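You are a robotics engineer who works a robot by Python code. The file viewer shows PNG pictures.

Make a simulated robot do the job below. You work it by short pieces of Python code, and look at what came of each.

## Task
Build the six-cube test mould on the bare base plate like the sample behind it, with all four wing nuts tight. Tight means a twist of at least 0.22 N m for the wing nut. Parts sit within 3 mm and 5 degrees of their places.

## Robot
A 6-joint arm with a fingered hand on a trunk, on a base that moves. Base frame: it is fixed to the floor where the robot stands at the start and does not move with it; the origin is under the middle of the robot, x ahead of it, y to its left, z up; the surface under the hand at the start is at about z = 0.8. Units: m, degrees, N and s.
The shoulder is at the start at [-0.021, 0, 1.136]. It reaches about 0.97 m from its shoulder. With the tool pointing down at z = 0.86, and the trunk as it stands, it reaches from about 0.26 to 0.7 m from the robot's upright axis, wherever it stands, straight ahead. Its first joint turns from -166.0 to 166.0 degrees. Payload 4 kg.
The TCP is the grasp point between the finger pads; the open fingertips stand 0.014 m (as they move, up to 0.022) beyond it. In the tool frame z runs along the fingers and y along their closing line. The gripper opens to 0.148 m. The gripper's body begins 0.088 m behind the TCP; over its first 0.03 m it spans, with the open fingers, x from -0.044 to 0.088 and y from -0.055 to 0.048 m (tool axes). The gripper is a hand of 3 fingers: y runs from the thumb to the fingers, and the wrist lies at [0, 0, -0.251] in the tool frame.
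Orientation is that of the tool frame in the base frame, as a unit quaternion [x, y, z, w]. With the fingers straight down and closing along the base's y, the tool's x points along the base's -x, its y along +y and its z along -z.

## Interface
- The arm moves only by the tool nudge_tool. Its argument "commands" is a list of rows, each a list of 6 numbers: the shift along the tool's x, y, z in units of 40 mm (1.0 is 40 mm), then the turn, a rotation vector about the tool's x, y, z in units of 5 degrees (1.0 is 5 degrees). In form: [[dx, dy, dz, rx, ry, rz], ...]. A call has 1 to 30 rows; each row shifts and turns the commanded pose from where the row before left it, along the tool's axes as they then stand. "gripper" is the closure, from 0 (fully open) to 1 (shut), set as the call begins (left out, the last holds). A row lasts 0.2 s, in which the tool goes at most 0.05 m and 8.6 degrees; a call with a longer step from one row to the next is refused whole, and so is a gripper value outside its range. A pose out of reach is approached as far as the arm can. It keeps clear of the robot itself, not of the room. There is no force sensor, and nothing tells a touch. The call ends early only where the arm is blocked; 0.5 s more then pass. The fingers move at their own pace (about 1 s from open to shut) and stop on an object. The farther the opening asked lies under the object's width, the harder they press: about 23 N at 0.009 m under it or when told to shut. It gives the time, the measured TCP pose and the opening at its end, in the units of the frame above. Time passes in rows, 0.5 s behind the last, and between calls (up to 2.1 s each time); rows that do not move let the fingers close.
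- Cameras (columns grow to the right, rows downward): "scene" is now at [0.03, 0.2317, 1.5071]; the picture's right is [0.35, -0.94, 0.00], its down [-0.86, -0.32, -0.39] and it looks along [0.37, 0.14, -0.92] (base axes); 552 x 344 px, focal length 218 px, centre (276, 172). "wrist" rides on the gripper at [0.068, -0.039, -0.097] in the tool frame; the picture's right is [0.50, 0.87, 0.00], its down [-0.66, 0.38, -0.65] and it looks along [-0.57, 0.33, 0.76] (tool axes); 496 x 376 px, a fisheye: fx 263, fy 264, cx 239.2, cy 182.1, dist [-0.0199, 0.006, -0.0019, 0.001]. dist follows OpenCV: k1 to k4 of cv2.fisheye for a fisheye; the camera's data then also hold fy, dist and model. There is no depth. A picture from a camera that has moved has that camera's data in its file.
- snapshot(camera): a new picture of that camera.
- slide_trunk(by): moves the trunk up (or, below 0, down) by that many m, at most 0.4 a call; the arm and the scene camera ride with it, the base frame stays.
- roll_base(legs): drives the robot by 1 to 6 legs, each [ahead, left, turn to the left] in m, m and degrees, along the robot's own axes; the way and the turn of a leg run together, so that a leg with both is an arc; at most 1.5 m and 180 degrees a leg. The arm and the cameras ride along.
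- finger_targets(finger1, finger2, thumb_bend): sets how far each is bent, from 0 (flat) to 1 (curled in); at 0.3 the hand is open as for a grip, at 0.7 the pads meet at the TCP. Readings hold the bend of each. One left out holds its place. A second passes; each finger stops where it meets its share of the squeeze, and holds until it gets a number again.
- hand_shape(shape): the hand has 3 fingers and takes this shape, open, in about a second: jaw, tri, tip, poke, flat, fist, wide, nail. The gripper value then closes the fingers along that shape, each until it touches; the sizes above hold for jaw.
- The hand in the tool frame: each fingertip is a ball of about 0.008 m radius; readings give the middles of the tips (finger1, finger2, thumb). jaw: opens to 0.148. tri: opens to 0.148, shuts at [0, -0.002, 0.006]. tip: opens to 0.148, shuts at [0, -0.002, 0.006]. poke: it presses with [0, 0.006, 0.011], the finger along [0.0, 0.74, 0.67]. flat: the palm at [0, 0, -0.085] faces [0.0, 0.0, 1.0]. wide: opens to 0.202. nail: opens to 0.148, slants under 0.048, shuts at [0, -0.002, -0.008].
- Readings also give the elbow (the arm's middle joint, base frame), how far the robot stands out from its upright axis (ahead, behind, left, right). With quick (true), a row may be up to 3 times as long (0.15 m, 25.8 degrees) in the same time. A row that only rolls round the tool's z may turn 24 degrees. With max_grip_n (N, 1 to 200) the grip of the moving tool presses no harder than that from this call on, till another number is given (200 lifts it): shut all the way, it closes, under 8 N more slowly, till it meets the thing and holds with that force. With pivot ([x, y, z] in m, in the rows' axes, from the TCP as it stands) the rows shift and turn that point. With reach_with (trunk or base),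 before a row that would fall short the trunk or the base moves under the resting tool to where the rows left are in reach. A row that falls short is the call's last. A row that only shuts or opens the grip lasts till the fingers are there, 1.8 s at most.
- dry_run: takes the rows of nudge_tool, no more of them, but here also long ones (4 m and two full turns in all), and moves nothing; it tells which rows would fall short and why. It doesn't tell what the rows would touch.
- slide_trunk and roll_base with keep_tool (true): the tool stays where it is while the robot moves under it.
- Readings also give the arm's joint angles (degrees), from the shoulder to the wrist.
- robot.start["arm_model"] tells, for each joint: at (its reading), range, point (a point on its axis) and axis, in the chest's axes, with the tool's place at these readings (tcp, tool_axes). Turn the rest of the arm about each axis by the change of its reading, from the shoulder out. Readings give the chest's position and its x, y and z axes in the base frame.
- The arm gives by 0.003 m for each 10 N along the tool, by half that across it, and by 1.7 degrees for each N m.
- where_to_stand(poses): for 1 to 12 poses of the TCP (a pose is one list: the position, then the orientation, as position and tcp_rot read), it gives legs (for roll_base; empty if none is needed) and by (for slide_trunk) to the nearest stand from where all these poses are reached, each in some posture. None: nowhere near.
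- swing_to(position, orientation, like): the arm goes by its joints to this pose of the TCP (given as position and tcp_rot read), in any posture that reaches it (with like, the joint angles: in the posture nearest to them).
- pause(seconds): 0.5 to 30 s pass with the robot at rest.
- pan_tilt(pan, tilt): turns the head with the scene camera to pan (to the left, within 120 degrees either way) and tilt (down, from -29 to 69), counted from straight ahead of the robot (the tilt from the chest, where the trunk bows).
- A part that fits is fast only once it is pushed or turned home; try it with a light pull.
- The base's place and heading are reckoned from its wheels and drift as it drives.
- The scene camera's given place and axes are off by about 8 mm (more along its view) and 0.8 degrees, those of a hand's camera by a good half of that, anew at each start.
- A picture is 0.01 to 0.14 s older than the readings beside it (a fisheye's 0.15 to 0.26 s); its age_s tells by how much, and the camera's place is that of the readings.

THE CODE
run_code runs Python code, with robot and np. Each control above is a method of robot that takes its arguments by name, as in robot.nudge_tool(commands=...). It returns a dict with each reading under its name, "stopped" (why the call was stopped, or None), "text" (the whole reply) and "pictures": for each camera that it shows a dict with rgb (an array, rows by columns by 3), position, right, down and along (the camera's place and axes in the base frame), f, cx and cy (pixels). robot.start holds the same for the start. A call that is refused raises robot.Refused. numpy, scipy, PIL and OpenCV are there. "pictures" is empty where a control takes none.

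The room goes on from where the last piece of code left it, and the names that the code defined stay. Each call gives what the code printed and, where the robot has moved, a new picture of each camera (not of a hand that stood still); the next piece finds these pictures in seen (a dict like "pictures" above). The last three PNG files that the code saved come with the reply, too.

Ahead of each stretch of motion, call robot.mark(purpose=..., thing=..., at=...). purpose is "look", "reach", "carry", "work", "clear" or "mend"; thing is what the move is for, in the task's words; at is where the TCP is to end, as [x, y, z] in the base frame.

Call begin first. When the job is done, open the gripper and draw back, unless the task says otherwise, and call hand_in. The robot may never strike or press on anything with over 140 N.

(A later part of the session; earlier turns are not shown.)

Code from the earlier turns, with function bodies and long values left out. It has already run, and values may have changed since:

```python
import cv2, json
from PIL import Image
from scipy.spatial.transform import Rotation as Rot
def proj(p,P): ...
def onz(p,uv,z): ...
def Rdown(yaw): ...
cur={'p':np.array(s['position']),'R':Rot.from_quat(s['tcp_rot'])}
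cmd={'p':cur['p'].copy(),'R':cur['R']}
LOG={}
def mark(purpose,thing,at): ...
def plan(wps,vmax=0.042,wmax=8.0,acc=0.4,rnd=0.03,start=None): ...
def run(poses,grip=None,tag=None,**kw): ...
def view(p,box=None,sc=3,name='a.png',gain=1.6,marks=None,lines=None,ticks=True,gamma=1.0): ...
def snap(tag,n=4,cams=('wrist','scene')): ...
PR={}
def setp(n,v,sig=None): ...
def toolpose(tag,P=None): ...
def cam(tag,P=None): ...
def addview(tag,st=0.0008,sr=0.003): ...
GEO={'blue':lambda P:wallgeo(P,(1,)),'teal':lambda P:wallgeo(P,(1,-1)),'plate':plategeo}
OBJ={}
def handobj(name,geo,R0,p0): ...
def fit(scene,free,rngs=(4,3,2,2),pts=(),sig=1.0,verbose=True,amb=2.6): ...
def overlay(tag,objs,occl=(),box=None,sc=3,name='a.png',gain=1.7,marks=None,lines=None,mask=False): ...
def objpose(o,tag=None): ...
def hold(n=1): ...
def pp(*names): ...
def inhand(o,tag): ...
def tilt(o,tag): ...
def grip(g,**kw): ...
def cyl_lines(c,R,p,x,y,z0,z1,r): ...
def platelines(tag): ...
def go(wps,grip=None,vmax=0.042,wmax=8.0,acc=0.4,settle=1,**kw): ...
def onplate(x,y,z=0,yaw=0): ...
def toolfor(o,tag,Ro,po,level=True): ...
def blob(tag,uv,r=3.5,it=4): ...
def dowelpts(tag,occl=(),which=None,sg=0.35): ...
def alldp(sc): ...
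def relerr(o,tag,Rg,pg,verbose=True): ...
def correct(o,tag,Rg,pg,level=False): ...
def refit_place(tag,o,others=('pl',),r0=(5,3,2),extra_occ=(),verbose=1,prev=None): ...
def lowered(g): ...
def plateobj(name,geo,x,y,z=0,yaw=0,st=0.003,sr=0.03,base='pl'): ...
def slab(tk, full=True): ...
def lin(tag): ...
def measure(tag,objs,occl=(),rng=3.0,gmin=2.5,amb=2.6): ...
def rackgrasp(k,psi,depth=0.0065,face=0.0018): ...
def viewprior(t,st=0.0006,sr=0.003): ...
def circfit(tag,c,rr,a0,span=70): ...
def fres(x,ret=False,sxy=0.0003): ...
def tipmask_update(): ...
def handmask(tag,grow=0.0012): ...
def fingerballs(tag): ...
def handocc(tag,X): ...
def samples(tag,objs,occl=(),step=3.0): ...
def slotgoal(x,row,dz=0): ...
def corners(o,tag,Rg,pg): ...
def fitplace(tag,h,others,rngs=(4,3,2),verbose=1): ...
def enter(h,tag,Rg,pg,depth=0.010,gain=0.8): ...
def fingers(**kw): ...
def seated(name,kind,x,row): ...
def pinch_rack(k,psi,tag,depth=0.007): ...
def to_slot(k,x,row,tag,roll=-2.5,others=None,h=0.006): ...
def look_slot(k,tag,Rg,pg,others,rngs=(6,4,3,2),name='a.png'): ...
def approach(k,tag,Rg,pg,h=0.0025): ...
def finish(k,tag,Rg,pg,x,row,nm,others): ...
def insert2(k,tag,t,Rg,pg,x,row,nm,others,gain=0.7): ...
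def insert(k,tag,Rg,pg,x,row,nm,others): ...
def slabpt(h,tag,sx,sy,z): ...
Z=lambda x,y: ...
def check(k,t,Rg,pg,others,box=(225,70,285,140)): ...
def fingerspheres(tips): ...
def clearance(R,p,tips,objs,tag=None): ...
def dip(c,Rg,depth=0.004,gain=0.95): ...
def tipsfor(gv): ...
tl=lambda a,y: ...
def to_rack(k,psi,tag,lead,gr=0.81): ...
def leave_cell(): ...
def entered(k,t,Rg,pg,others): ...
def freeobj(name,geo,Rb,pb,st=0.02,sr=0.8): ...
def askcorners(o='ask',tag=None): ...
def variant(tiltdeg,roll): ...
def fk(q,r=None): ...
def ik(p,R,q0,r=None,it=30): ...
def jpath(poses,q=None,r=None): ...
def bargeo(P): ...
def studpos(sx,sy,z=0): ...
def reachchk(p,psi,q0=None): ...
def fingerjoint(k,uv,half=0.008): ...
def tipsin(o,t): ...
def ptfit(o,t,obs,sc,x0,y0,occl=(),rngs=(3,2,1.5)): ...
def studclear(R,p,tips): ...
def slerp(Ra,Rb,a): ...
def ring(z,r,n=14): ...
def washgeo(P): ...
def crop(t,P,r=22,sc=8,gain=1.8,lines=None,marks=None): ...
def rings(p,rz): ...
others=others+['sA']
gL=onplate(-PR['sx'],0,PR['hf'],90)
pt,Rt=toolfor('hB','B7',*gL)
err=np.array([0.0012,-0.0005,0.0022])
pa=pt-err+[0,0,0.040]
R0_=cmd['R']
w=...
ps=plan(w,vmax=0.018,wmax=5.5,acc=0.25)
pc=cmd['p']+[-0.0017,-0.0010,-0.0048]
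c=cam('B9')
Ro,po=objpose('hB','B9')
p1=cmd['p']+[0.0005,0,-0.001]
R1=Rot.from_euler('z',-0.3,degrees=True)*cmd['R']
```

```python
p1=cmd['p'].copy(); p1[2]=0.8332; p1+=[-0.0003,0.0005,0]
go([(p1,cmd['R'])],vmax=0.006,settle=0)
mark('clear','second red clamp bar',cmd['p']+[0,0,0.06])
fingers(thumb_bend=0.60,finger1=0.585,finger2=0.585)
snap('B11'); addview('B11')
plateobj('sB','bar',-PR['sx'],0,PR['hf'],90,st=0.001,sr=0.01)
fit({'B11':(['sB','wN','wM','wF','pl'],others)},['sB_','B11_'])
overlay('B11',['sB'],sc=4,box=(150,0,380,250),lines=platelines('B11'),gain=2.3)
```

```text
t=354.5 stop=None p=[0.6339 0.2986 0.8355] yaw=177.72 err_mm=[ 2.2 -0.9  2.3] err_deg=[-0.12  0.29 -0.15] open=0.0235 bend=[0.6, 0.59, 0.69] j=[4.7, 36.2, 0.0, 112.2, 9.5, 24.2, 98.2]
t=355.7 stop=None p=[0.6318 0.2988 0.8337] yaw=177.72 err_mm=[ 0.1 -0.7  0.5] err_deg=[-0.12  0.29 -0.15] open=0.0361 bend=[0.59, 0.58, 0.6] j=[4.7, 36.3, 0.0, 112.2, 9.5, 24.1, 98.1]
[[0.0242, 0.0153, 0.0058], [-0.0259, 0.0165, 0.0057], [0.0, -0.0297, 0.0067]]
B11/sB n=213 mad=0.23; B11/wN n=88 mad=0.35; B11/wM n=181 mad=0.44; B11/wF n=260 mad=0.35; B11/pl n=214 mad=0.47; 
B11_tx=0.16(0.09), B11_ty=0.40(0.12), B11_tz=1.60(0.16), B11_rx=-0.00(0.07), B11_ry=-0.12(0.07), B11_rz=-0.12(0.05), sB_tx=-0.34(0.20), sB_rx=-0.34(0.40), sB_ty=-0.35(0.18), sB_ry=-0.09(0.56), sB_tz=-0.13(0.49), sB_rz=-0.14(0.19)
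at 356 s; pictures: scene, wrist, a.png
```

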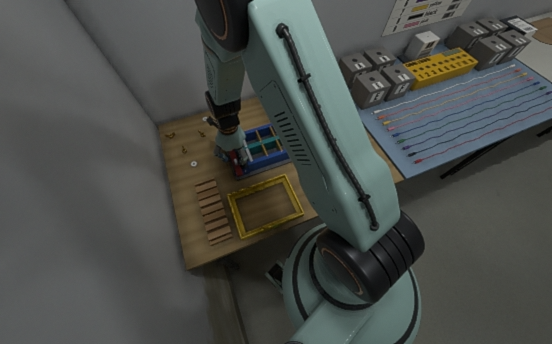

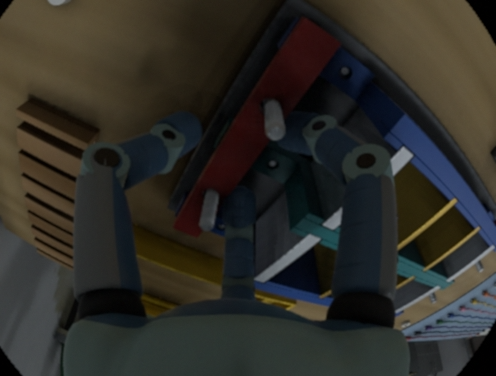

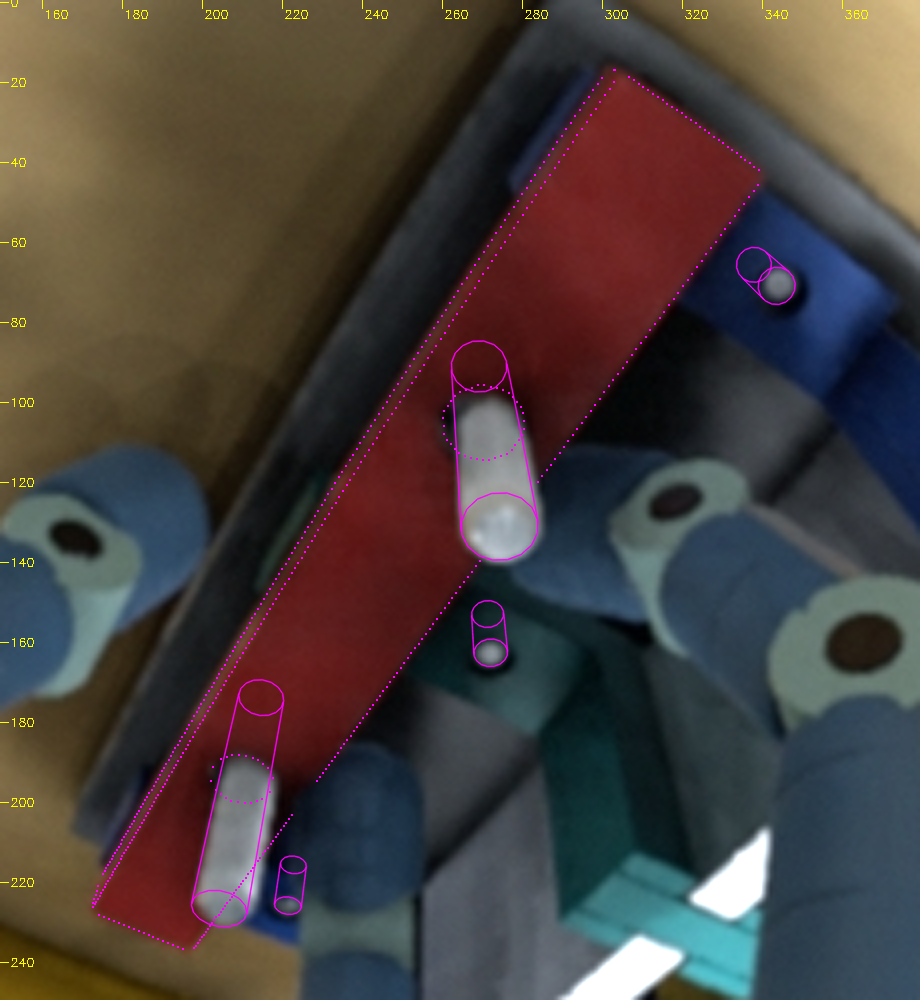

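```python
PR['sr']=0.004
others=others+['sB']
items={'W1':(0.675,0.445),'W3':(0.705,-0.18),'W4':(0.442,-0.18),'N1':(0.455,0.03),'N2':(0.75,0.465),'N3':(0.80,0.385),'N4':(0.84,0.50)}
def bestviews(P,n=6):
    out=[]
    for t,d in LOG.items():
        if 'wrist' not in d: continue
        try: cc=cam(t)
        except Exception: continue
        uv=proj(cc,P)
        if not(12<uv[0]<484 and 8<uv[1]<295): continue
        if np.hypot(uv[0]-239,uv[1]-182)>290: continue
        if uv[1]>110 and (50<uv[0]<160 or 215<uv[0]<265 or 320<uv[0]<420): continue
        if 100<uv[1]<200 and 50<uv[0]<420: continue
        out.append((np.linalg.norm(cc['position']-P),t))
    out.sort(); return out
rows=[]
for k,(u,v) in items.items():
    P=np.array([u,v,0.808]); bv=bestviews(P); sel=[]; 
    for d,t in bv:
        if all(np.linalg.norm(cam(t)['position']-cam(s)['position'])>0.03 for s in sel): sel.append(t)
    sel=(sel*5)[:5]; print(k,sel)
    rows.append(np.hstack([crop(t,P,r=25,sc=4,gain=1.6,marks=[P]) for t in sel]) if sel else np.zeros((200,1000,3),np.uint8))
Image.fromarray(np.vstack(rows)).save('a.png')
```

```text
W1 ['e3', 'f1', 'i1', 'n2', 'k6r']
W3 ['t1', 'n3', 't3', 't1', 'n3']
W4 ['p4', 't5', 't3', 'st', 'j5']
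N1 ['g1d', 'g1b', 't2', 'q1', 'g1h']
N2 ['e3', 'f1', 'A14', 'A10', 'o2']
N3 ['B6', 'm5r', 'm5', 'k4', 'f4']
N4 ['o1', 'e6', 'l1', 'q1', 'a1b']
at 356 s; pictures: a.png
```

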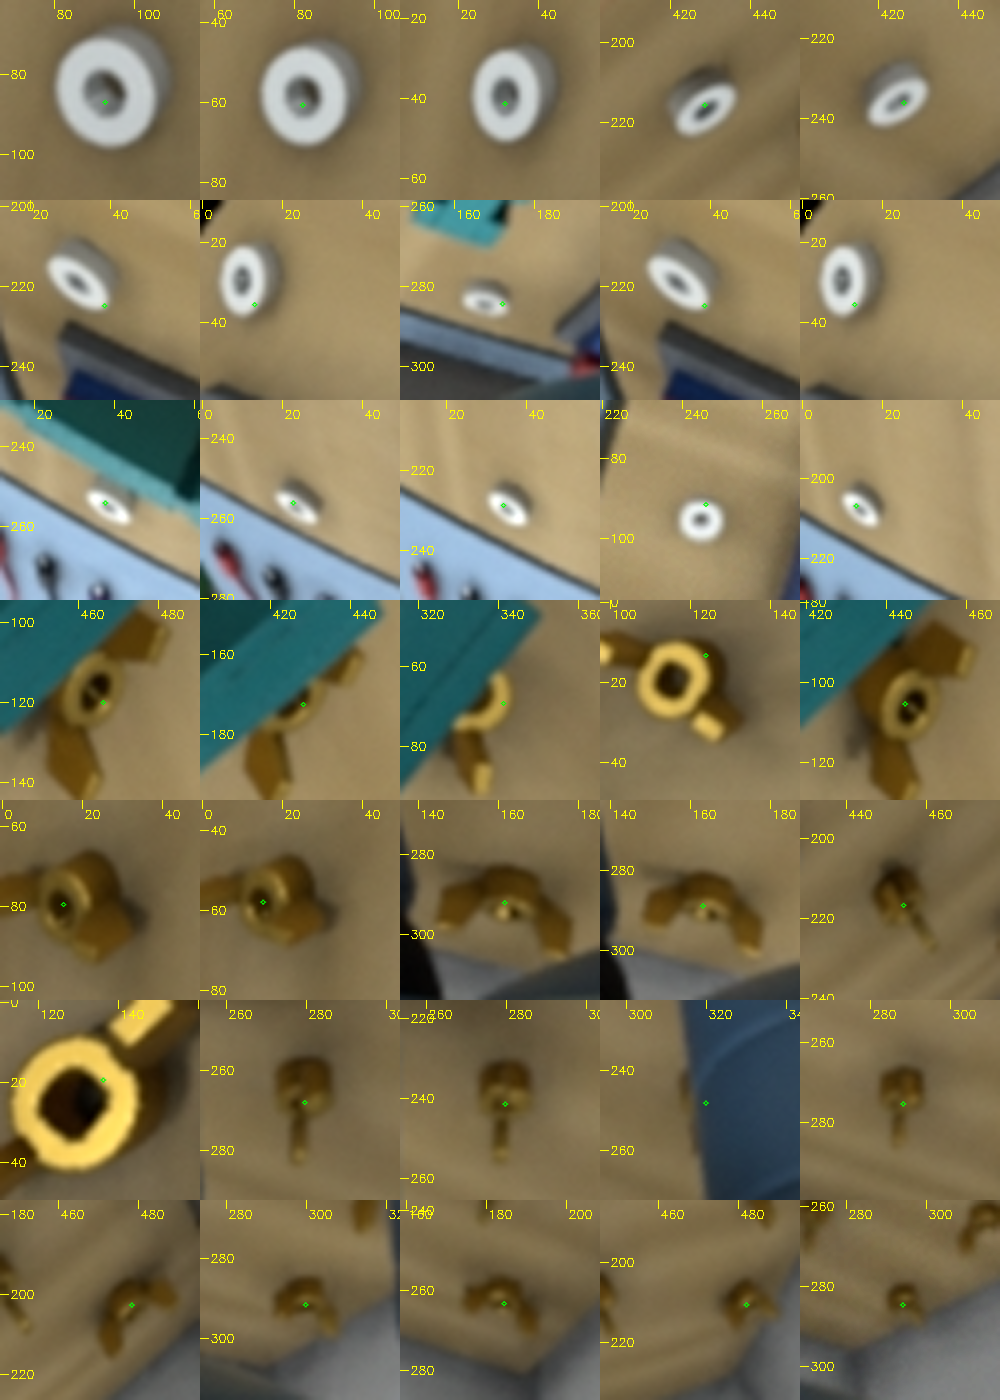

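```python
setp('wr',0.01,0.002); setp('wi',0.0045,0.001); setp('wh',0.008,0.001)
def washgeo(P):
    e=ring(P['wh'],P['wr'],16)+ring(P['wh'],P['wi'],8)
    return np.array(e,float),np.array([(-0.001,0.001,-0.001,0.001,0,0.001)],float)
GEO['wash']=washgeo
def topblob(t,P,r=16,thr=0.5):
    cc=cam(t); uv=proj(cc,P); im=cc['rgb'].astype(float)[...,2]
    x0=max(0,int(uv[0]-r)); y0=max(0,int(uv[1]-r)); pa=im[y0:y0+2*r,x0:x0+2*r]
    pa=cv2.resize(pa,None,fx=4,fy=4,interpolation=cv2.INTER_CUBIC)
    lo=np.median(np.r_[pa[0],pa[-1],pa[:,0],pa[:,-1]]); hi=np.percentile(pa,97); m=(pa>lo+(hi-lo)*thr).astype(np.uint8)
    cs,h=cv2.findContours(m,cv2.RETR_CCOMP,cv2.CHAIN_APPROX_NONE); cs=sorted(cs,key=lambda c:-cv2.contourArea(c))[:2]
    return [((c[:,0,:]+0.5)/4-0.5+[x0,y0]) for c in cs]
def circfit(t,pts,z):
    X=onz(cam(t),pts,z)[:,:2]
    for it in range(4):
        A=np.c_[2*X,np.ones(len(X))]; s=np.linalg.lstsq(A,(X**2).sum(1),rcond=None)[0]; r=np.sqrt(s[2]+s[0]**2+s[1]**2)
        d=np.abs(np.linalg.norm(X-s[:2],axis=1)-r); X=X[d<=np.percentile(d,85)]
    return s[:2],r
for k,P,ts in(('W1',(0.675,0.445),['e3','f1','i1']),('W2',(0.868,0.355),['B1','B2']),('W3',(0.697,-0.187),['n3','t1']),('W4',(0.446,-0.18),['st','t3','t5'])):
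    for t in ts:
        cs=topblob(t,np.r_[P,0.808],r=20 if k in('W1','W2') else 14,thr=0.62)
        print(k,t,[( (circfit(t,c,0.808)[0]*1000).round(1),round(circfit(t,c,0.808)[1]*1000,2)) for c in cs if len(c)>12])
```

```text
W1 e3 [(array([675.5, 443.2]), np.float64(9.81)), (array([675.4, 443.3]), np.float64(4.55))]
W1 f1 [(array([675.3, 443.1]), np.float64(9.73)), (array([675.3, 443.1]), np.float64(4.51))]
W1 i1 [(array([675.2, 443.2]), np.float64(9.77)), (array([675.3, 443.3]), np.float64(4.47))]
W2 B1 [(array([868.1, 355.8]), np.float64(9.66)), (array([868.2, 355.6]), np.float64(4.64))]
W2 B2 [(array([868.8, 356.4]), np.float64(9.7)), (array([868.9, 356.2]), np.float64(4.58))]
W3 n3 [(array([ 699.2, -187.1]), np.float64(9.75)), (array([ 699.4, -187.4]), np.float64(4.53))]
W3 t1 [(array([ 699.8, -188.6]), np.float64(10.17)), (array([ 700., -189.]), np.float64(3.95))]
W4 st [(array([ 451. , -179.4]), np.float64(9.61)), (array([ 450.3, -179.7]), np.float64(3.86))]
W4 t3 [(array([ 422.8, -248.1]), np.float64(22.75)), (array([ 444.1, -182. ]), np.float64(10.02))]
W4 t5 [(array([ 429.7, -262.9]), np.float64(41.52)), (array([ 442.8, -184.7]), np.float64(10.05))]
at 356 s; pictures: none, as the robot has not moved
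```

```python
W1=np.array([0.6753,0.4432,0.8]); Rw=Rdown(-181)
p0=cmd['p'].copy(); R0_=cmd['R']
tg=W1+[-0.0012,0.0005,-0.0035]
ps=plan([(p0+[0,0.001,0.03],R0_),(p0+[0.002,0.008,0.048],Rw),(np.array([0.645,0.345,0.885]),Rw),(np.array([tg[0]-0.004,tg[1]-0.015,0.855]),Rw),(tg+[0,0,0.028],Rw)],vmax=0.028,acc=0.4)
ps+=plan([(tg,Rw)],vmax=0.011,acc=1,start=ps[-1])
print(np.array([p for p,_ in ps]).round(3))
run(ps[:2])
mark('reach','washer',W1)
run(ps[2:]+[ps[-1]]*1,grip=0.77,max_grip_n=8); print(cur['r']['fingertips'])
snap('w1'); addview('w1')
cs=topblob('w1',W1+[0,0,0.008],r=34,thr=0.62); print([( (circfit('w1',c,0.808)[0]*1000).round(1),round(circfit('w1',c,0.808)[1]*1000,2)) for c in cs if len(c)>12])
view(cam('w1'),box=(130,80,350,260),sc=4,lines=rings(W1,[(0.01,0),(0.01,0.008)]))
```

```text
[[0.632 0.3   0.843]
 [0.632 0.301 0.864]
 [0.636 0.314 0.882]
 [0.643 0.339 0.884]
 [0.65  0.362 0.879]
 [0.657 0.385 0.871]
 [0.664 0.409 0.862]
 [0.671 0.43  0.852]
 [0.673 0.439 0.834]
 [0.674 0.444 0.825]
 [0.674 0.444 0.815]
 [0.674 0.444 0.806]
 [0.674 0.444 0.797]]
t=356.6 stop=None p=[0.6298 0.3016 0.8646] yaw=177.73 err_mm=[-2.   0.8  0.7] err_deg=[ 0.    0.17 -0.2 ] open=0.0351 bend=[0.58, 0.59, 0.6] j=[4.5, 32.1, 0.0, 112.9, 8.4, 27.4, 99.7]
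t=359.1 stop=None p=[0.676  0.4433 0.8003] yaw=179.11 err_mm=[ 1.9 -0.4  3.8] err_deg=[ 0.11 -0.01  0.11] open=0.0355 bend=[0.65, 0.66, 0.54] j=[-9.8, 49.7, 0.0, 88.4, -1.9, 35.1, 121.6]
[[0.0214, 0.0136, -0.0083], [-0.0216, 0.0119, -0.0079], [0.0002, -0.0248, -0.0079]]
[(array([677.9, 445.8]), np.float64(9.26)), (array([678.1, 445.9]), np.float64(4.47))]
at 359 s; pictures: scene, wrist, a.png
```

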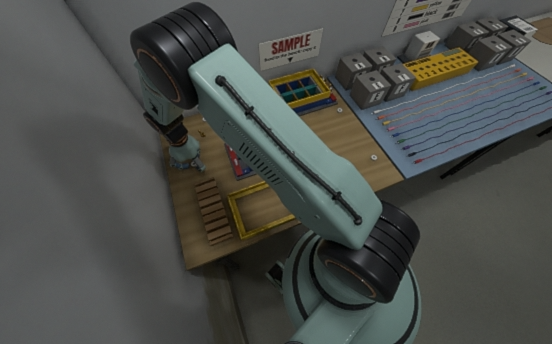

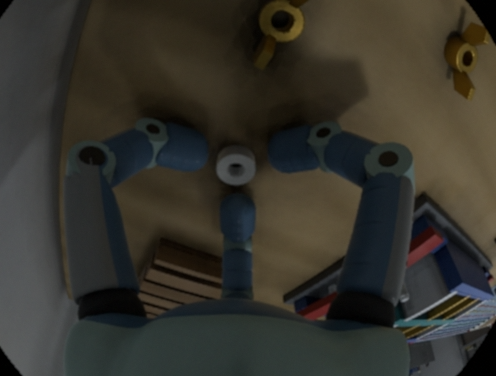

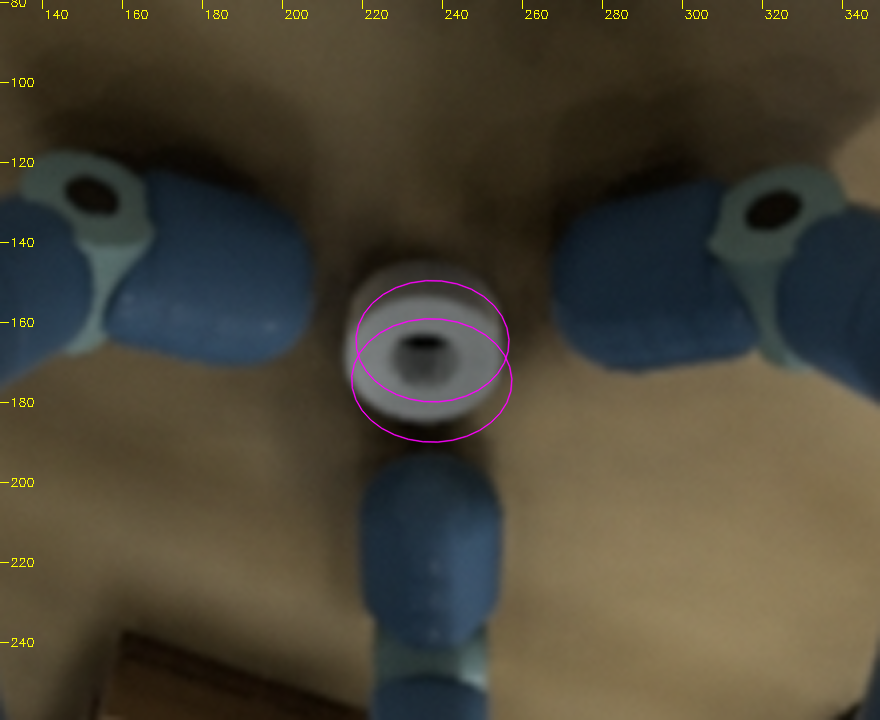

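```python
grip(1.0,max_grip_n=6)
```

```text
t=359.8 stop=None p=[0.6762 0.4434 0.8   ] yaw=179.11 err_mm=[ 2.1 -0.3  3.5] err_deg=[ 0.11 -0.01  0.11] open=0.0242 bend=[0.7, 0.7, 0.58] j=[-9.8, 49.7, 0.0, 88.4, -1.9, 35.0, 121.5]
[[0.016, 0.01, -0.0093], [-0.0159, 0.01, -0.0091], [0.0004, -0.0192, -0.0084]]
at 360 s; pictures: scene, wrist
```

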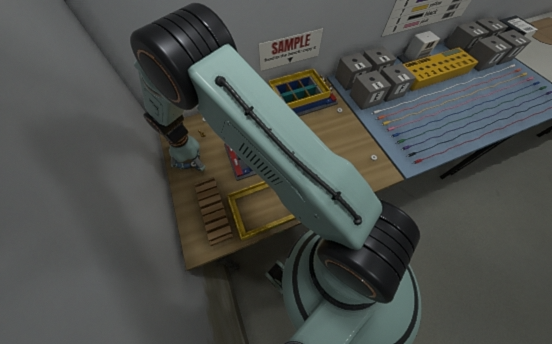

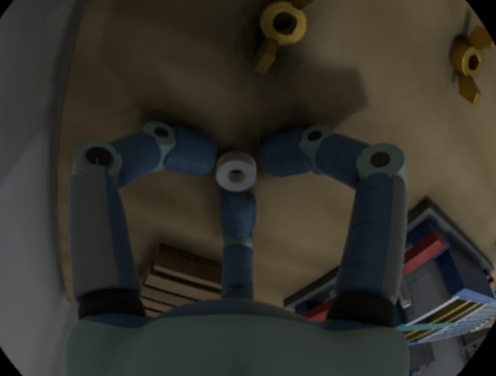

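```python
S1=studpos(-1,-1,0); S2=studpos(-1,1,0); print(S1,S2)
mark('carry','washer',S1+[0,0,0.02])
run(hold(5)+plan([(cmd['p']+[0,0,0.027],cmd['R'])],vmax=0.008,acc=0.5)+[(cmd['p']+[0,0,0.027],cmd['R'])]*2); print(cur['r']['fingertips'])
snap('w2'); addview('w2')
Rt,pt=toolpose('w2')
handobj('hw','wash',np.diag([-1.,1,-1]),[0,0,0])
fit({'w2':(['hw'],[])},['hw_'],rngs=(6,4,3,2))
tilt('hw','w2'); tipsin('hw','w2')
overlay('w2',['hw'],box=(170,110,310,240),sc=7,gain=2)
```

```text
[0.6008 0.3018 0.8097] [0.6678 0.3005 0.8097]
t=362.5 stop=None p=[0.675  0.4426 0.8258] yaw=179.11 err_mm=[ 0.9 -1.1  2.3] err_deg=[ 0.11 -0.01  0.11] open=0.0174 bend=[0.72, 0.72, 0.58] j=[-9.9, 46.6, 0.0, 89.4, -1.8, 37.2, 121.5]
[[0.0134, 0.0072, -0.0089], [-0.0132, 0.0068, -0.0091], [-0.0003, -0.017, -0.0083]]
w2/hw n=28 mad=0.20; 
hw_tx=-0.10(1.86), hw_rx=-0.30(2.07), hw_ty=-0.18(1.03), hw_ry=0.12(2.26), hw_tz=-0.56(2.23), hw_rz=-0.05(2.81)
hw world p [675.9 443.2 826.1] yaw,pitch,roll [179.23   0.15   0.23] in hand [-0.1 -0.2 -0.6]
tips in object frame [array([-13.5,   7.4,   8.3]), array([13.1,  7. ,  8.5]), array([  0.2, -16.8,   7.8])]
at 362 s; pictures: scene, wrist, a.png
```

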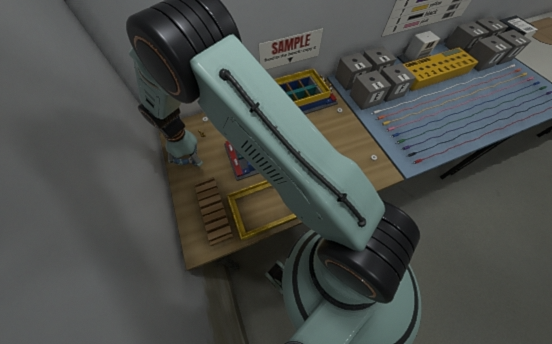

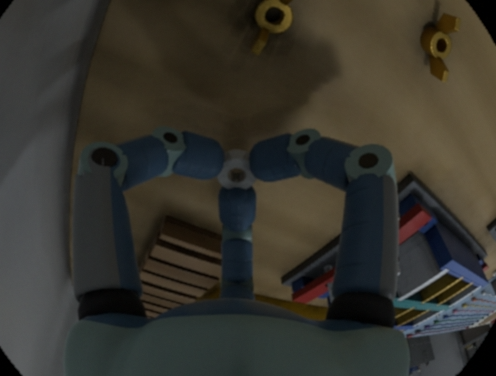

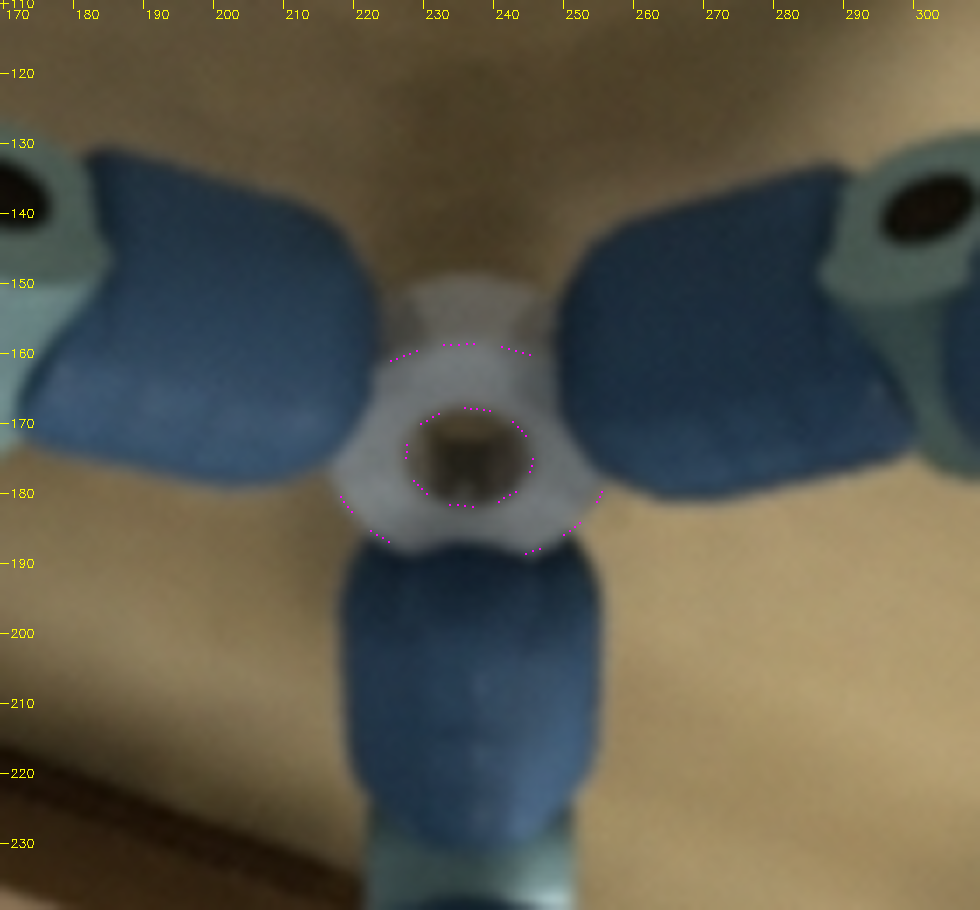

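```python
ZS=0.8557
def studtop(sx,sy): 
    s=studpos(sx,sy); return np.array([s[0],s[1],ZS])
T=studtop(-1,-1); Rr,pr=inhand('hw','w2')
tg=T+[0,0,0.004]-cmd['R'].apply(pr)-np.array([0.0006,-0.0009,0.0024])
ps=plan([(cmd['p']+[-0.006,-0.012,0.03],Rw),(np.array([0.64,0.375,0.876]),Rw),(tg+[0.004,0.008,0.012],Rw),(tg,Rw)],vmax=0.026,acc=0.35)
run(ps+[ps[-1]]*2); print(cur['r']['fingertips'])
MO=['wN','wM','wF','pl']
def wcheck(tag,T,bar,box=(170,90,310,230)):
    snap(tag); addview(tag)
    fit({tag:(MO+[bar],others)},[tag+'_'],verbose=1)
    fit({tag:(['hw'],[])},['hw_'],rngs=(3,2),verbose=1)
    Ro,po=objpose('hw',tag); print('washer - stud top (mm)',((po-T)*1000).round(2),'in hand',(inhand('hw',tag)[1]*1000).round(2))
    c=cam(tag)
    overlay(tag,['hw'],box=box,sc=7,gain=2,lines=cyl_lines(c,np.eye(3),T,0,0,-0.026,0,0.004))
    return po-T
for k,x in zip('xyz',(0,-0.0003,-0.0007)): setp('hw_t'+k,x,0.0005); setp('hw_r'+k,0,0.02)
d=wcheck('w3',T,'sB')
```

```text
t=364.9 stop=None p=[0.6013 0.3015 0.8584] yaw=179.11 err_mm=[ 0.9 -1.   1.7] err_deg=[-0.23  0.03  0.11] open=0.0172 bend=[0.72, 0.72, 0.58] j=[1.5, 31.0, 0.0, 117.6, 0.0, 24.6, 108.8]
[[0.0134, 0.0072, -0.0089], [-0.013, 0.0076, -0.0089], [-0.0003, -0.017, -0.0083]]
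w3/wN n=92 mad=0.31; w3/wM n=185 mad=0.59; w3/wF n=212 mad=0.26; w3/pl n=79 mad=0.94; w3/sB n=152 mad=0.23; 
w3/hw n=28 mad=0.23; 
washer - stud top (mm) [1.31 0.91 3.87] in hand [ 0.13 -0.07 -0.62]
at 365 s; pictures: scene, wrist, a.png
```

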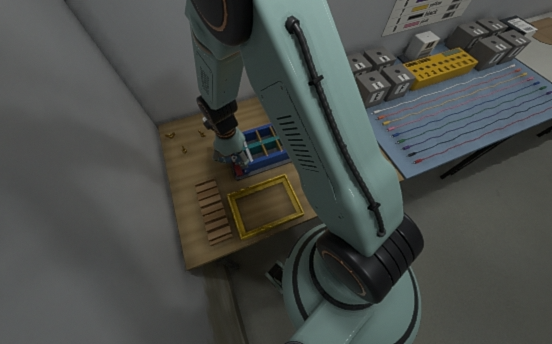

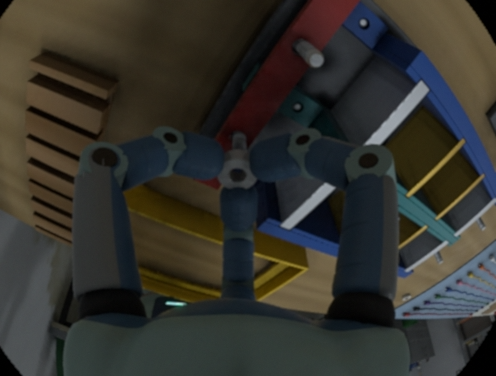

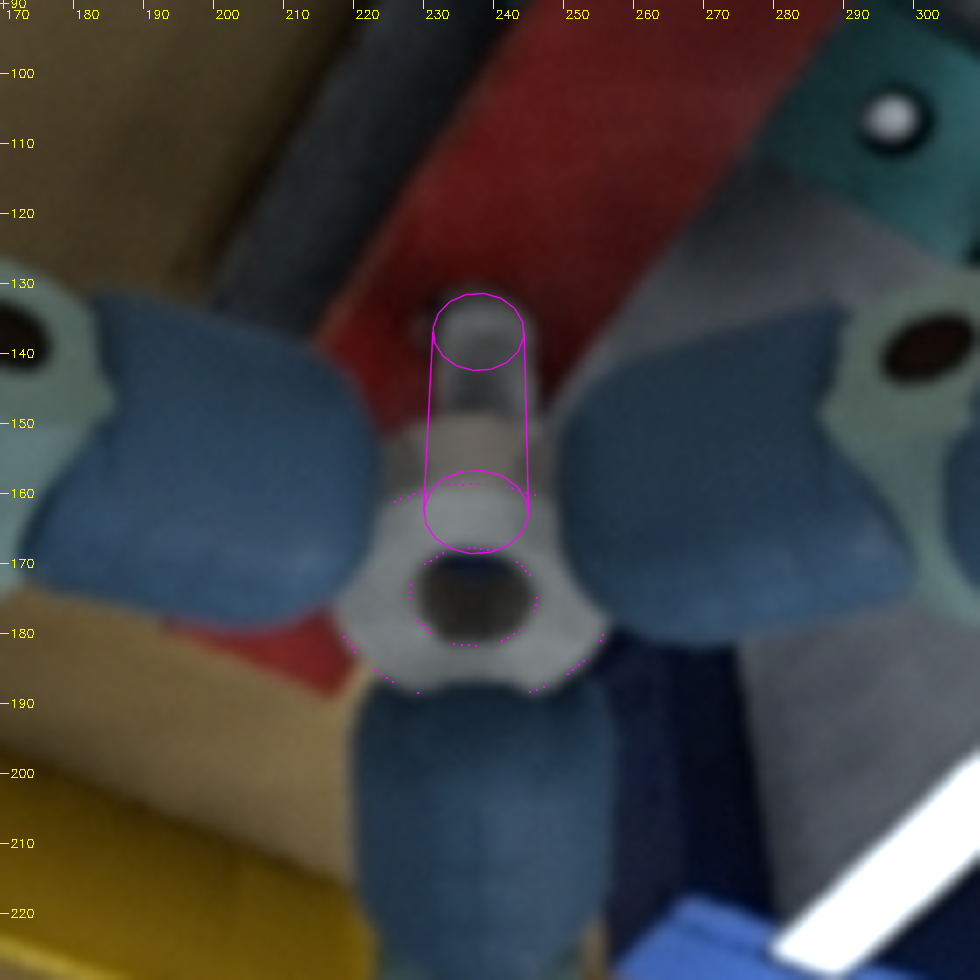

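```python
for sx in(-1,1):
    for sy in(-1,1):
        setp('st%d%d_x'%(sx+1,sy+1),sx*0.1365,0.001); setp('st%d%d_y'%(sx+1,sy+1),sy*0.0335,0.001)
setp('sr',0.004,0.0003)
def studobj(tag,which,z0=0.022,z1=0.043):
    R,p=objpose('pl'); cp=R.T@(cam(tag)['position']-p); nm='st_'+tag
    def g(P):
        e=[]
        for sx,sy in which:
            k='st%d%d_'%(sx+1,sy+1); c=np.array([P[k+'x'],P[k+'y'],0]); d=c-cp; d[2]=0; L=np.linalg.norm(d); d/=L; n=np.array([-d[1],d[0],0]); a=P['sr']/L
            for s in(-1,1):
                q=c+P['sr']*(s*n*np.sqrt(1-a*a)-d*a); e.append((q+[0,0,P['pT']+z0],q+[0,0,P['pT']+z1]))
        return np.array(e,float),np.array([(0,0.001,0,0.001,0,0.001)],float)
    GEO[nm]=g; OBJ[nm]=(nm,OBJ['pl'][1]); return nm
sc_={}
for t,wh,b in(('A23',[(1,-1),(1,1)],'hA'),('A24',[(1,-1),(1,1)],'sA'),('B11',[(-1,-1),(-1,1)],'sB'),('w3',[(-1,1)],'sB'),('B5',[(-1,1)],'sB'),('B7',[(-1,1)],'sB')):
    sc_[t]=([studobj(t,wh)],[])
sc_['w3']=([studobj('w3',[(-1,1)])],[])
for t in('B5','B7'): sc_.pop(t)
fit(sc_,['st00_','st02_','st20_','st22_','sr'],rngs=(3,2,2))
overlay('w3',['st_w3'],box=(270,10,350,90),sc=8,gain=2)
overlay('B11',['st_B11'],box=(180,80,310,250),sc=6,gain=2,name='b.png')
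overlay('A24',['st_A24'],box=(180,80,310,250),sc=6,gain=2,name='c.png')
```

```text
A23/st_A23 n=12 mad=0.38; A24/st_A24 n=11 mad=0.22; B11/st_B11 n=29 mad=0.09; w3/st_w3 n=8 mad=0.08; 
sr=3.85(0.08), st00_x=-136.30(0.32), st00_y=-33.32(0.94), st02_x=-136.49(0.26), st02_y=33.24(0.21), st20_x=136.75(0.82), st20_y=-32.96(0.59), st22_x=135.45(0.40), st22_y=33.15(0.94)
at 365 s; pictures: a.png, b.png, c.png
```

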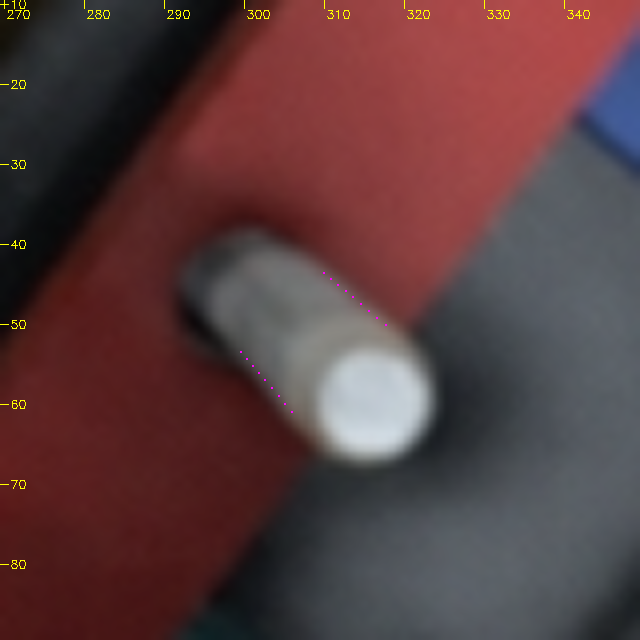

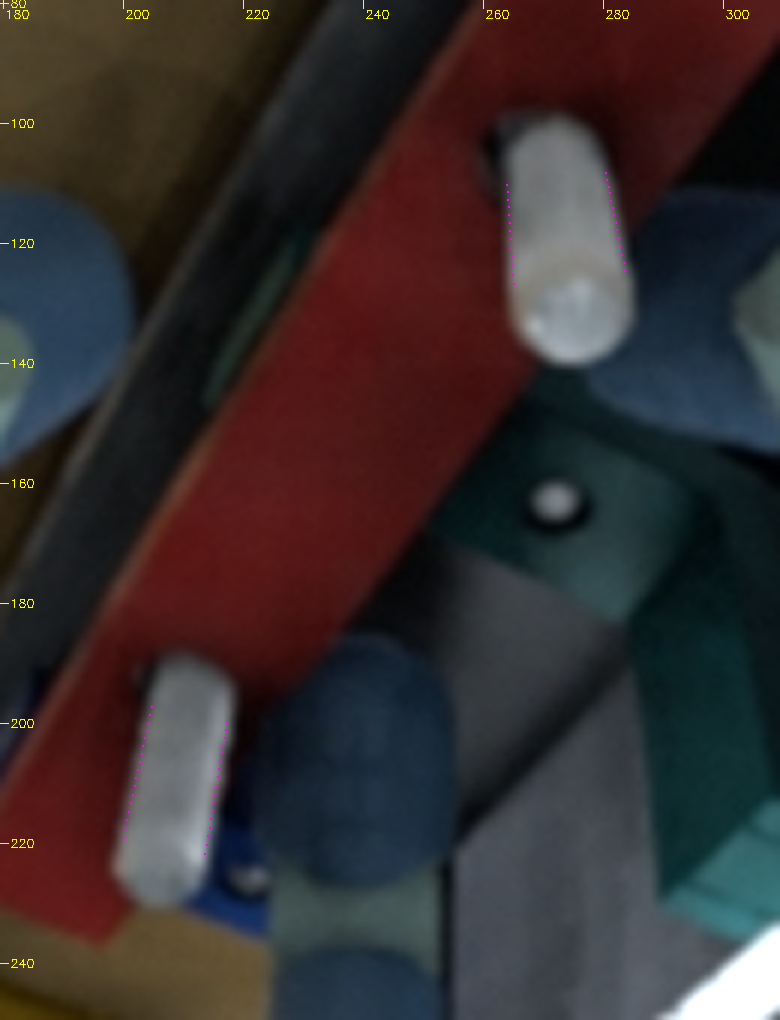

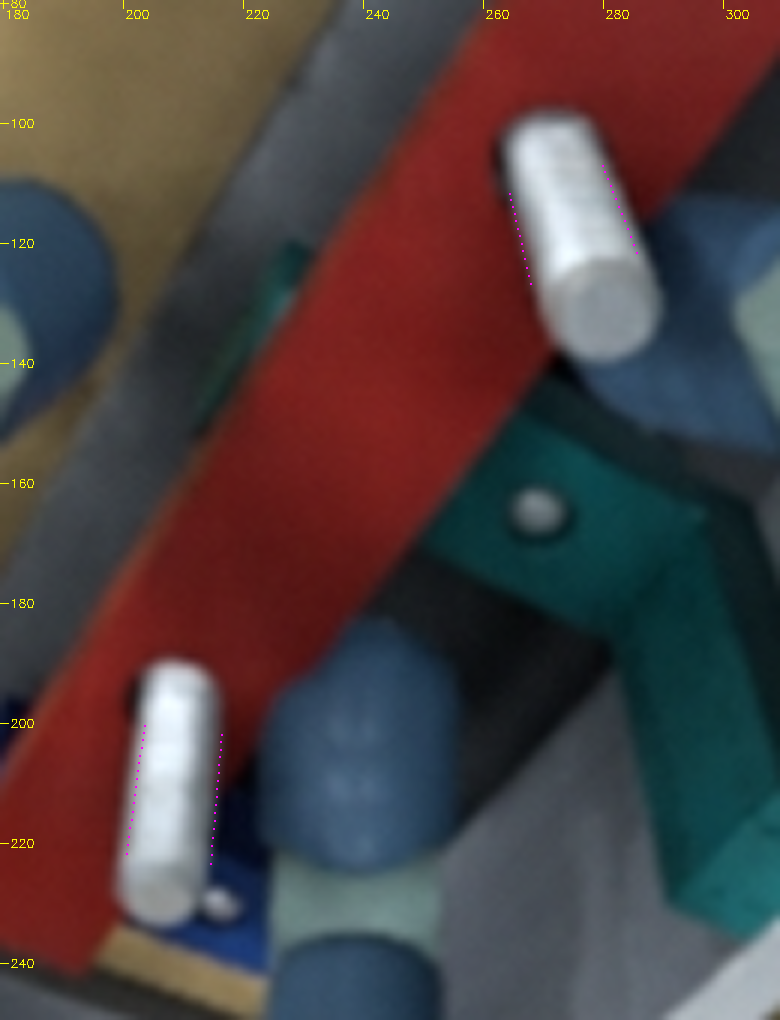

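```python
PR['sx']=0.1363; PR['sy']=0.0333; PR['sr']=0.0039
T=studtop(-1,-1)
p1=cmd['p']+[-0.0010,-0.0015,-0.0015]
run([(p1,Rw),(p1+[0,0,-0.001],Rw)]+plan([(p1+[0,0,-0.011],Rw)],vmax=0.003,acc=1,start=(p1+[0,0,-0.001],Rw))+[(p1+[0,0,-0.011],Rw)]*2); print(cur['r']['fingertips'])
d=wcheck('w4',T,'sB')
```

```text
t=366.6 stop=None p=[0.6004 0.3004 0.8463] yaw=179.11 err_mm=[ 1.1 -0.6  2.1] err_deg=[-0.23  0.03  0.11] open=0.0172 bend=[0.71, 0.72, 0.58] j=[1.5, 32.7, 0.0, 117.5, 0.0, 23.0, 108.7]
[[0.0135, 0.0081, -0.0082], [-0.0124, 0.0068, -0.0099], [-0.0003, -0.017, -0.0083]]
w4/wN n=96 mad=0.28; w4/wM n=172 mad=0.55; w4/wF n=203 mad=0.28; w4/pl n=74 mad=1.03; w4/sB n=185 mad=0.24; 
w4/hw n=27 mad=0.18; 
washer - stud top (mm) [ 0.74  0.38 -8.78] in hand [ 0.07 -0.17 -0.64]
at 367 s; pictures: scene, wrist, a.png
```

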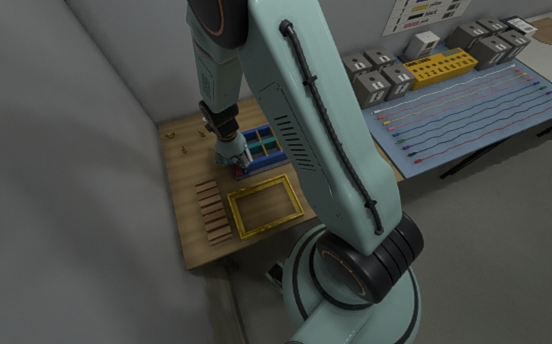

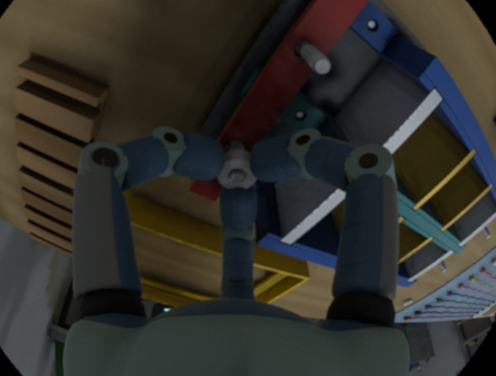

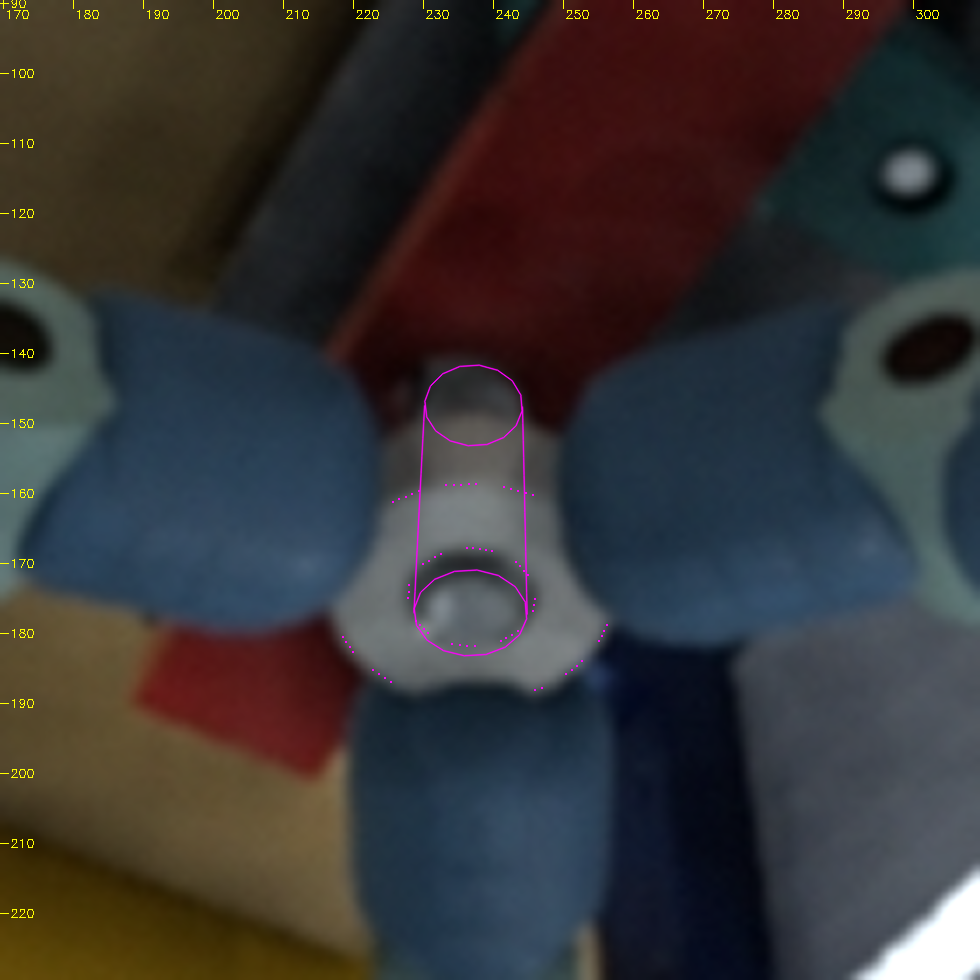

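```python
p1=cmd['p']+[-0.0005,-0.0002,-0.0168]
go([(p1,Rw)],vmax=0.006,settle=0)
mark('clear','washer',p1+[0,0,0.04])
run(hold(4),grip=0.80); print(cur['r']['fingertips'])
snap('w5'); addview('w5'); fit({'w5':(MO+['sB'],others)},['w5_'],verbose=1)
view(cam('w5'),box=(170,90,310,230),sc=7,gain=2,lines=rings(T*[1,1,0]+[0,0,0.8296],[(0.0098,0),(0.0098,0.008)]))
# back wall check from earlier pictures
c=cam('B7'); print(onz(c,np.array([[364,10.],[360,80],[357,130]]),0.8)); c=cam('B1'); print(onz(c,np.array([[480,37.],[420,112],[300,228],[262,262]]),0.8))
view(cam('B7'),box=(290,0,496,340),sc=3,gain=2.2,name='b.png')
```

```text
t=368.1 stop=None p=[0.6001 0.3005 0.8291] yaw=179.11 err_mm=[ 1.3 -0.3  1.7] err_deg=[-0.23  0.03  0.11] open=0.0171 bend=[0.72, 0.72, 0.58] j=[1.5, 35.0, 0.0, 117.1, 0.0, 21.0, 108.7]
t=369.6 stop=None p=[0.6002 0.3005 0.8294] yaw=179.11 err_mm=[ 1.4 -0.3  2. ] err_deg=[-0.24 -0.09  0.11] open=0.0299 bend=[0.67, 0.67, 0.56] j=[1.5, 35.0, 0.0, 117.1, -0.1, 21.0, 108.8]
[[0.0209, 0.0112, -0.0076], [-0.0199, 0.0112, -0.0089], [0.0004, -0.0221, -0.0079]]
w5/wN n=110 mad=0.20; w5/wM n=127 mad=0.61; w5/wF n=191 mad=0.35; w5/pl n=84 mad=1.04; w5/sB n=199 mad=0.23; 
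[[0.9201 0.3862 0.8   ]
 [0.9195 0.3397 0.8   ]
 [0.9215 0.3031 0.8   ]]
[[0.9184 0.4163 0.8   ]
 [0.9184 0.3474 0.8   ]
 [0.9163 0.2235 0.8   ]
 [0.9183 0.1662 0.8   ]]
at 370 s; pictures: scene, wrist, a.png, b.png
```

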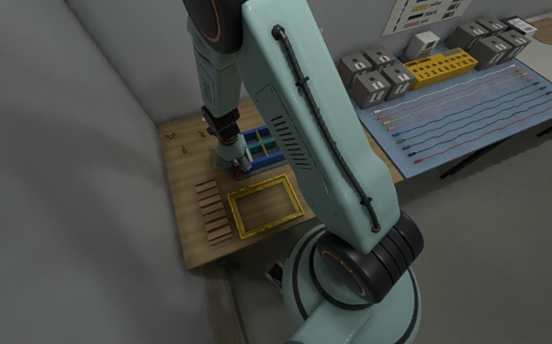

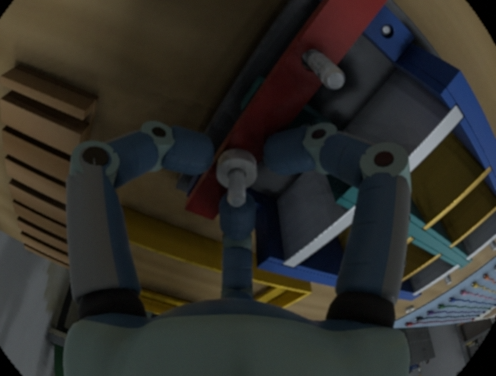

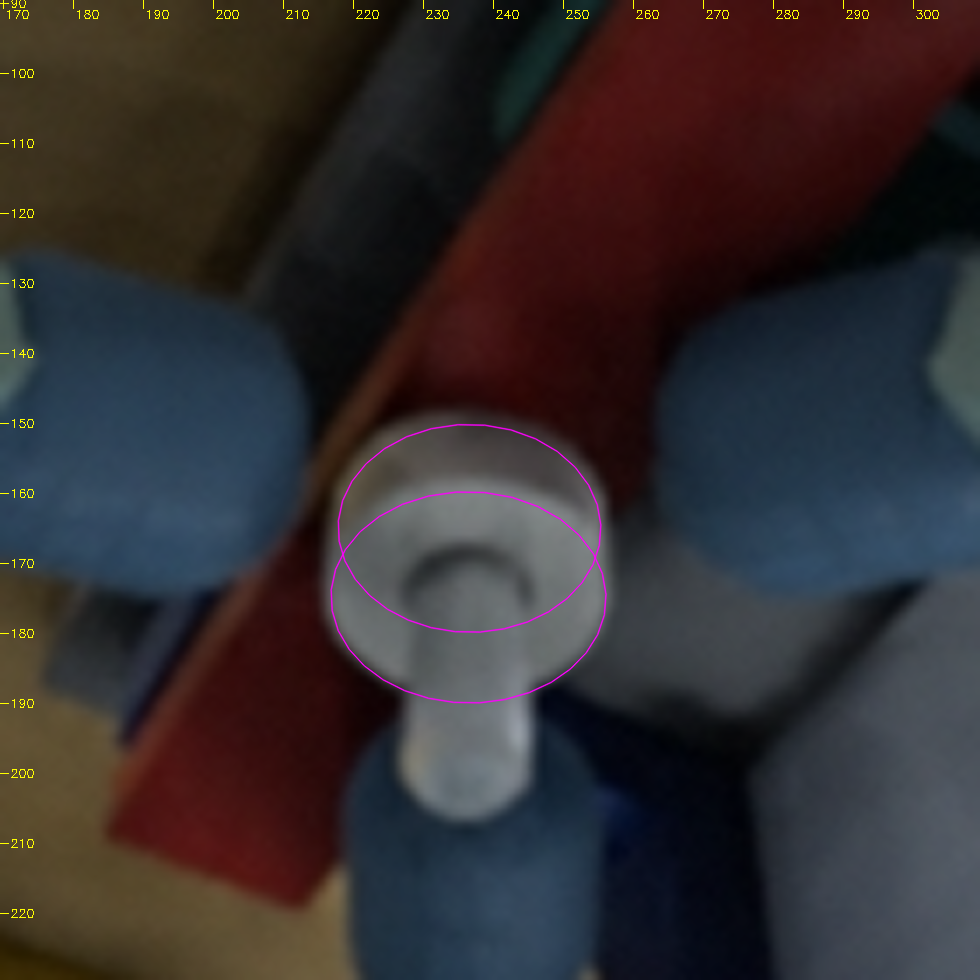

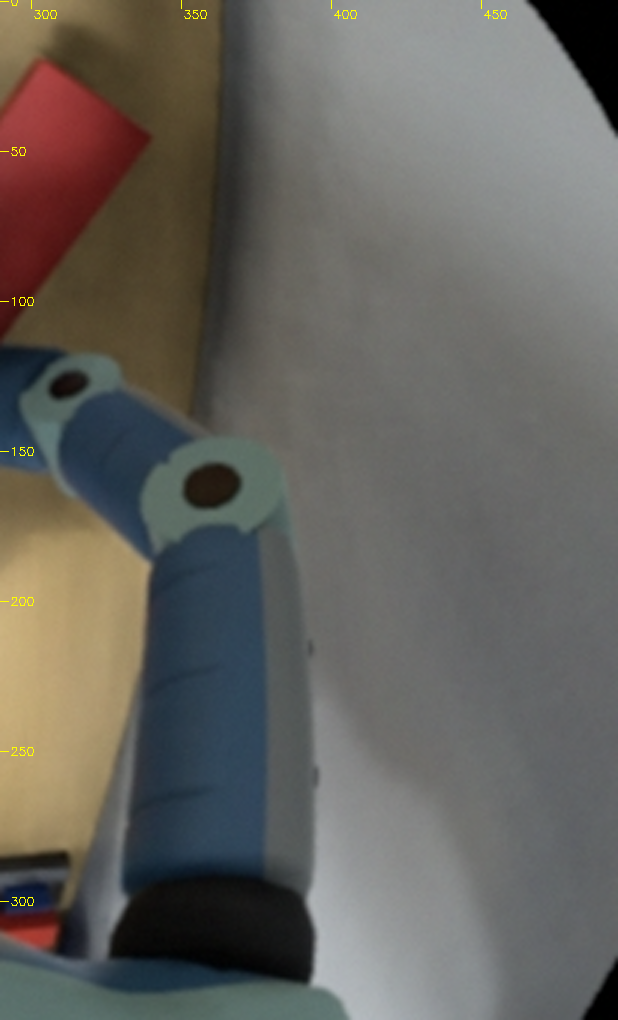

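```python
Pp=np.array([0.929,-0.03,0.93])
cand=[]
for t,d in LOG.items():
    if 'wrist' not in d: continue
    try: cc=cam(t)
    except Exception: continue
    uv=proj(cc,Pp)
    if 5<uv[0]<490 and 5<uv[1]<370 and not(65<uv[0]<415 and uv[1]>130): cand.append((t,uv.round(0),cc['position'].round(3)))
for c_ in cand: print(c_)
sc0=[t for t in LOG if 'scene' in LOG[t]]
seenp={}
for t in sc0: seenp.setdefault(tuple(LOG[t]['scene']['position'].round(2)),[]).append(t)
for k,v in seenp.items(): print(k,v[:6],len(v))
```

```text
('s3', array([ 41., 112.]), array([0.559, 0.095, 1.287]))
('a1', array([ 36., 261.]), array([0.475, 0.039, 1.087]))
('a1b', array([ 35., 261.]), array([0.475, 0.039, 1.086]))
('h2', array([ 26., 277.]), array([0.528, 0.109, 1.025]))
('h2a', array([ 31., 287.]), array([0.525, 0.113, 1.022]))
('h2b', array([ 29., 293.]), array([0.524, 0.114, 1.012]))
('h4', array([  8., 334.]), array([0.557, 0.089, 1.034]))
('h5', array([ 10., 321.]), array([0.553, 0.111, 1.036]))
('h6v', array([  9., 327.]), array([0.553, 0.109, 1.034]))
('h6w', array([  9., 327.]), array([0.553, 0.109, 1.034]))
('h6x', array([  7., 330.]), array([0.552, 0.11 , 1.029]))
('h6z', array([  8., 306.]), array([0.54 , 0.118, 1.032]))
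('i3', array([ 60., 297.]), array([0.524, 0.054, 1.032]))
('i4', array([ 55., 301.]), array([0.522, 0.055, 1.019]))
('i5', array([ 54., 304.]), array([0.524, 0.054, 1.014]))
('i6', array([ 52., 311.]), array([0.522, 0.054, 1.002]))
('i6r', array([ 44., 329.]), array([0.522, 0.055, 0.97 ]))
('n3', array([ 53., 285.]), array([0.592, 0.055, 1.027]))
('n4', array([ 53., 283.]), array([0.586, 0.052, 1.018]))
('n5', array([ 51., 288.]), array([0.586, 0.052, 1.011]))
('n5r', array([ 38., 317.]), array([0.586, 0.053, 0.968]))
('o3', array([ 21., 264.]), array([0.592, 0.108, 1.028]))
('o4', array([ 22., 268.]), array([0.589, 0.109, 1.02 ]))
('o5', array([ 20., 272.]), array([0.589, 0.109, 1.014]))
('o7', array([ 27., 252.]), array([0.564, 0.114, 0.976]))
('o8', array([ 31., 254.]), array([0.561, 0.109, 0.978]))
(np.float64(0.17), np.float64(0.34), np.float64(1.51)) ['s3', 'a1', 'a1b', 'a2', 'g1a', 'g1b'] 140
at 370 s; pictures: none, as the robot has not moved
```

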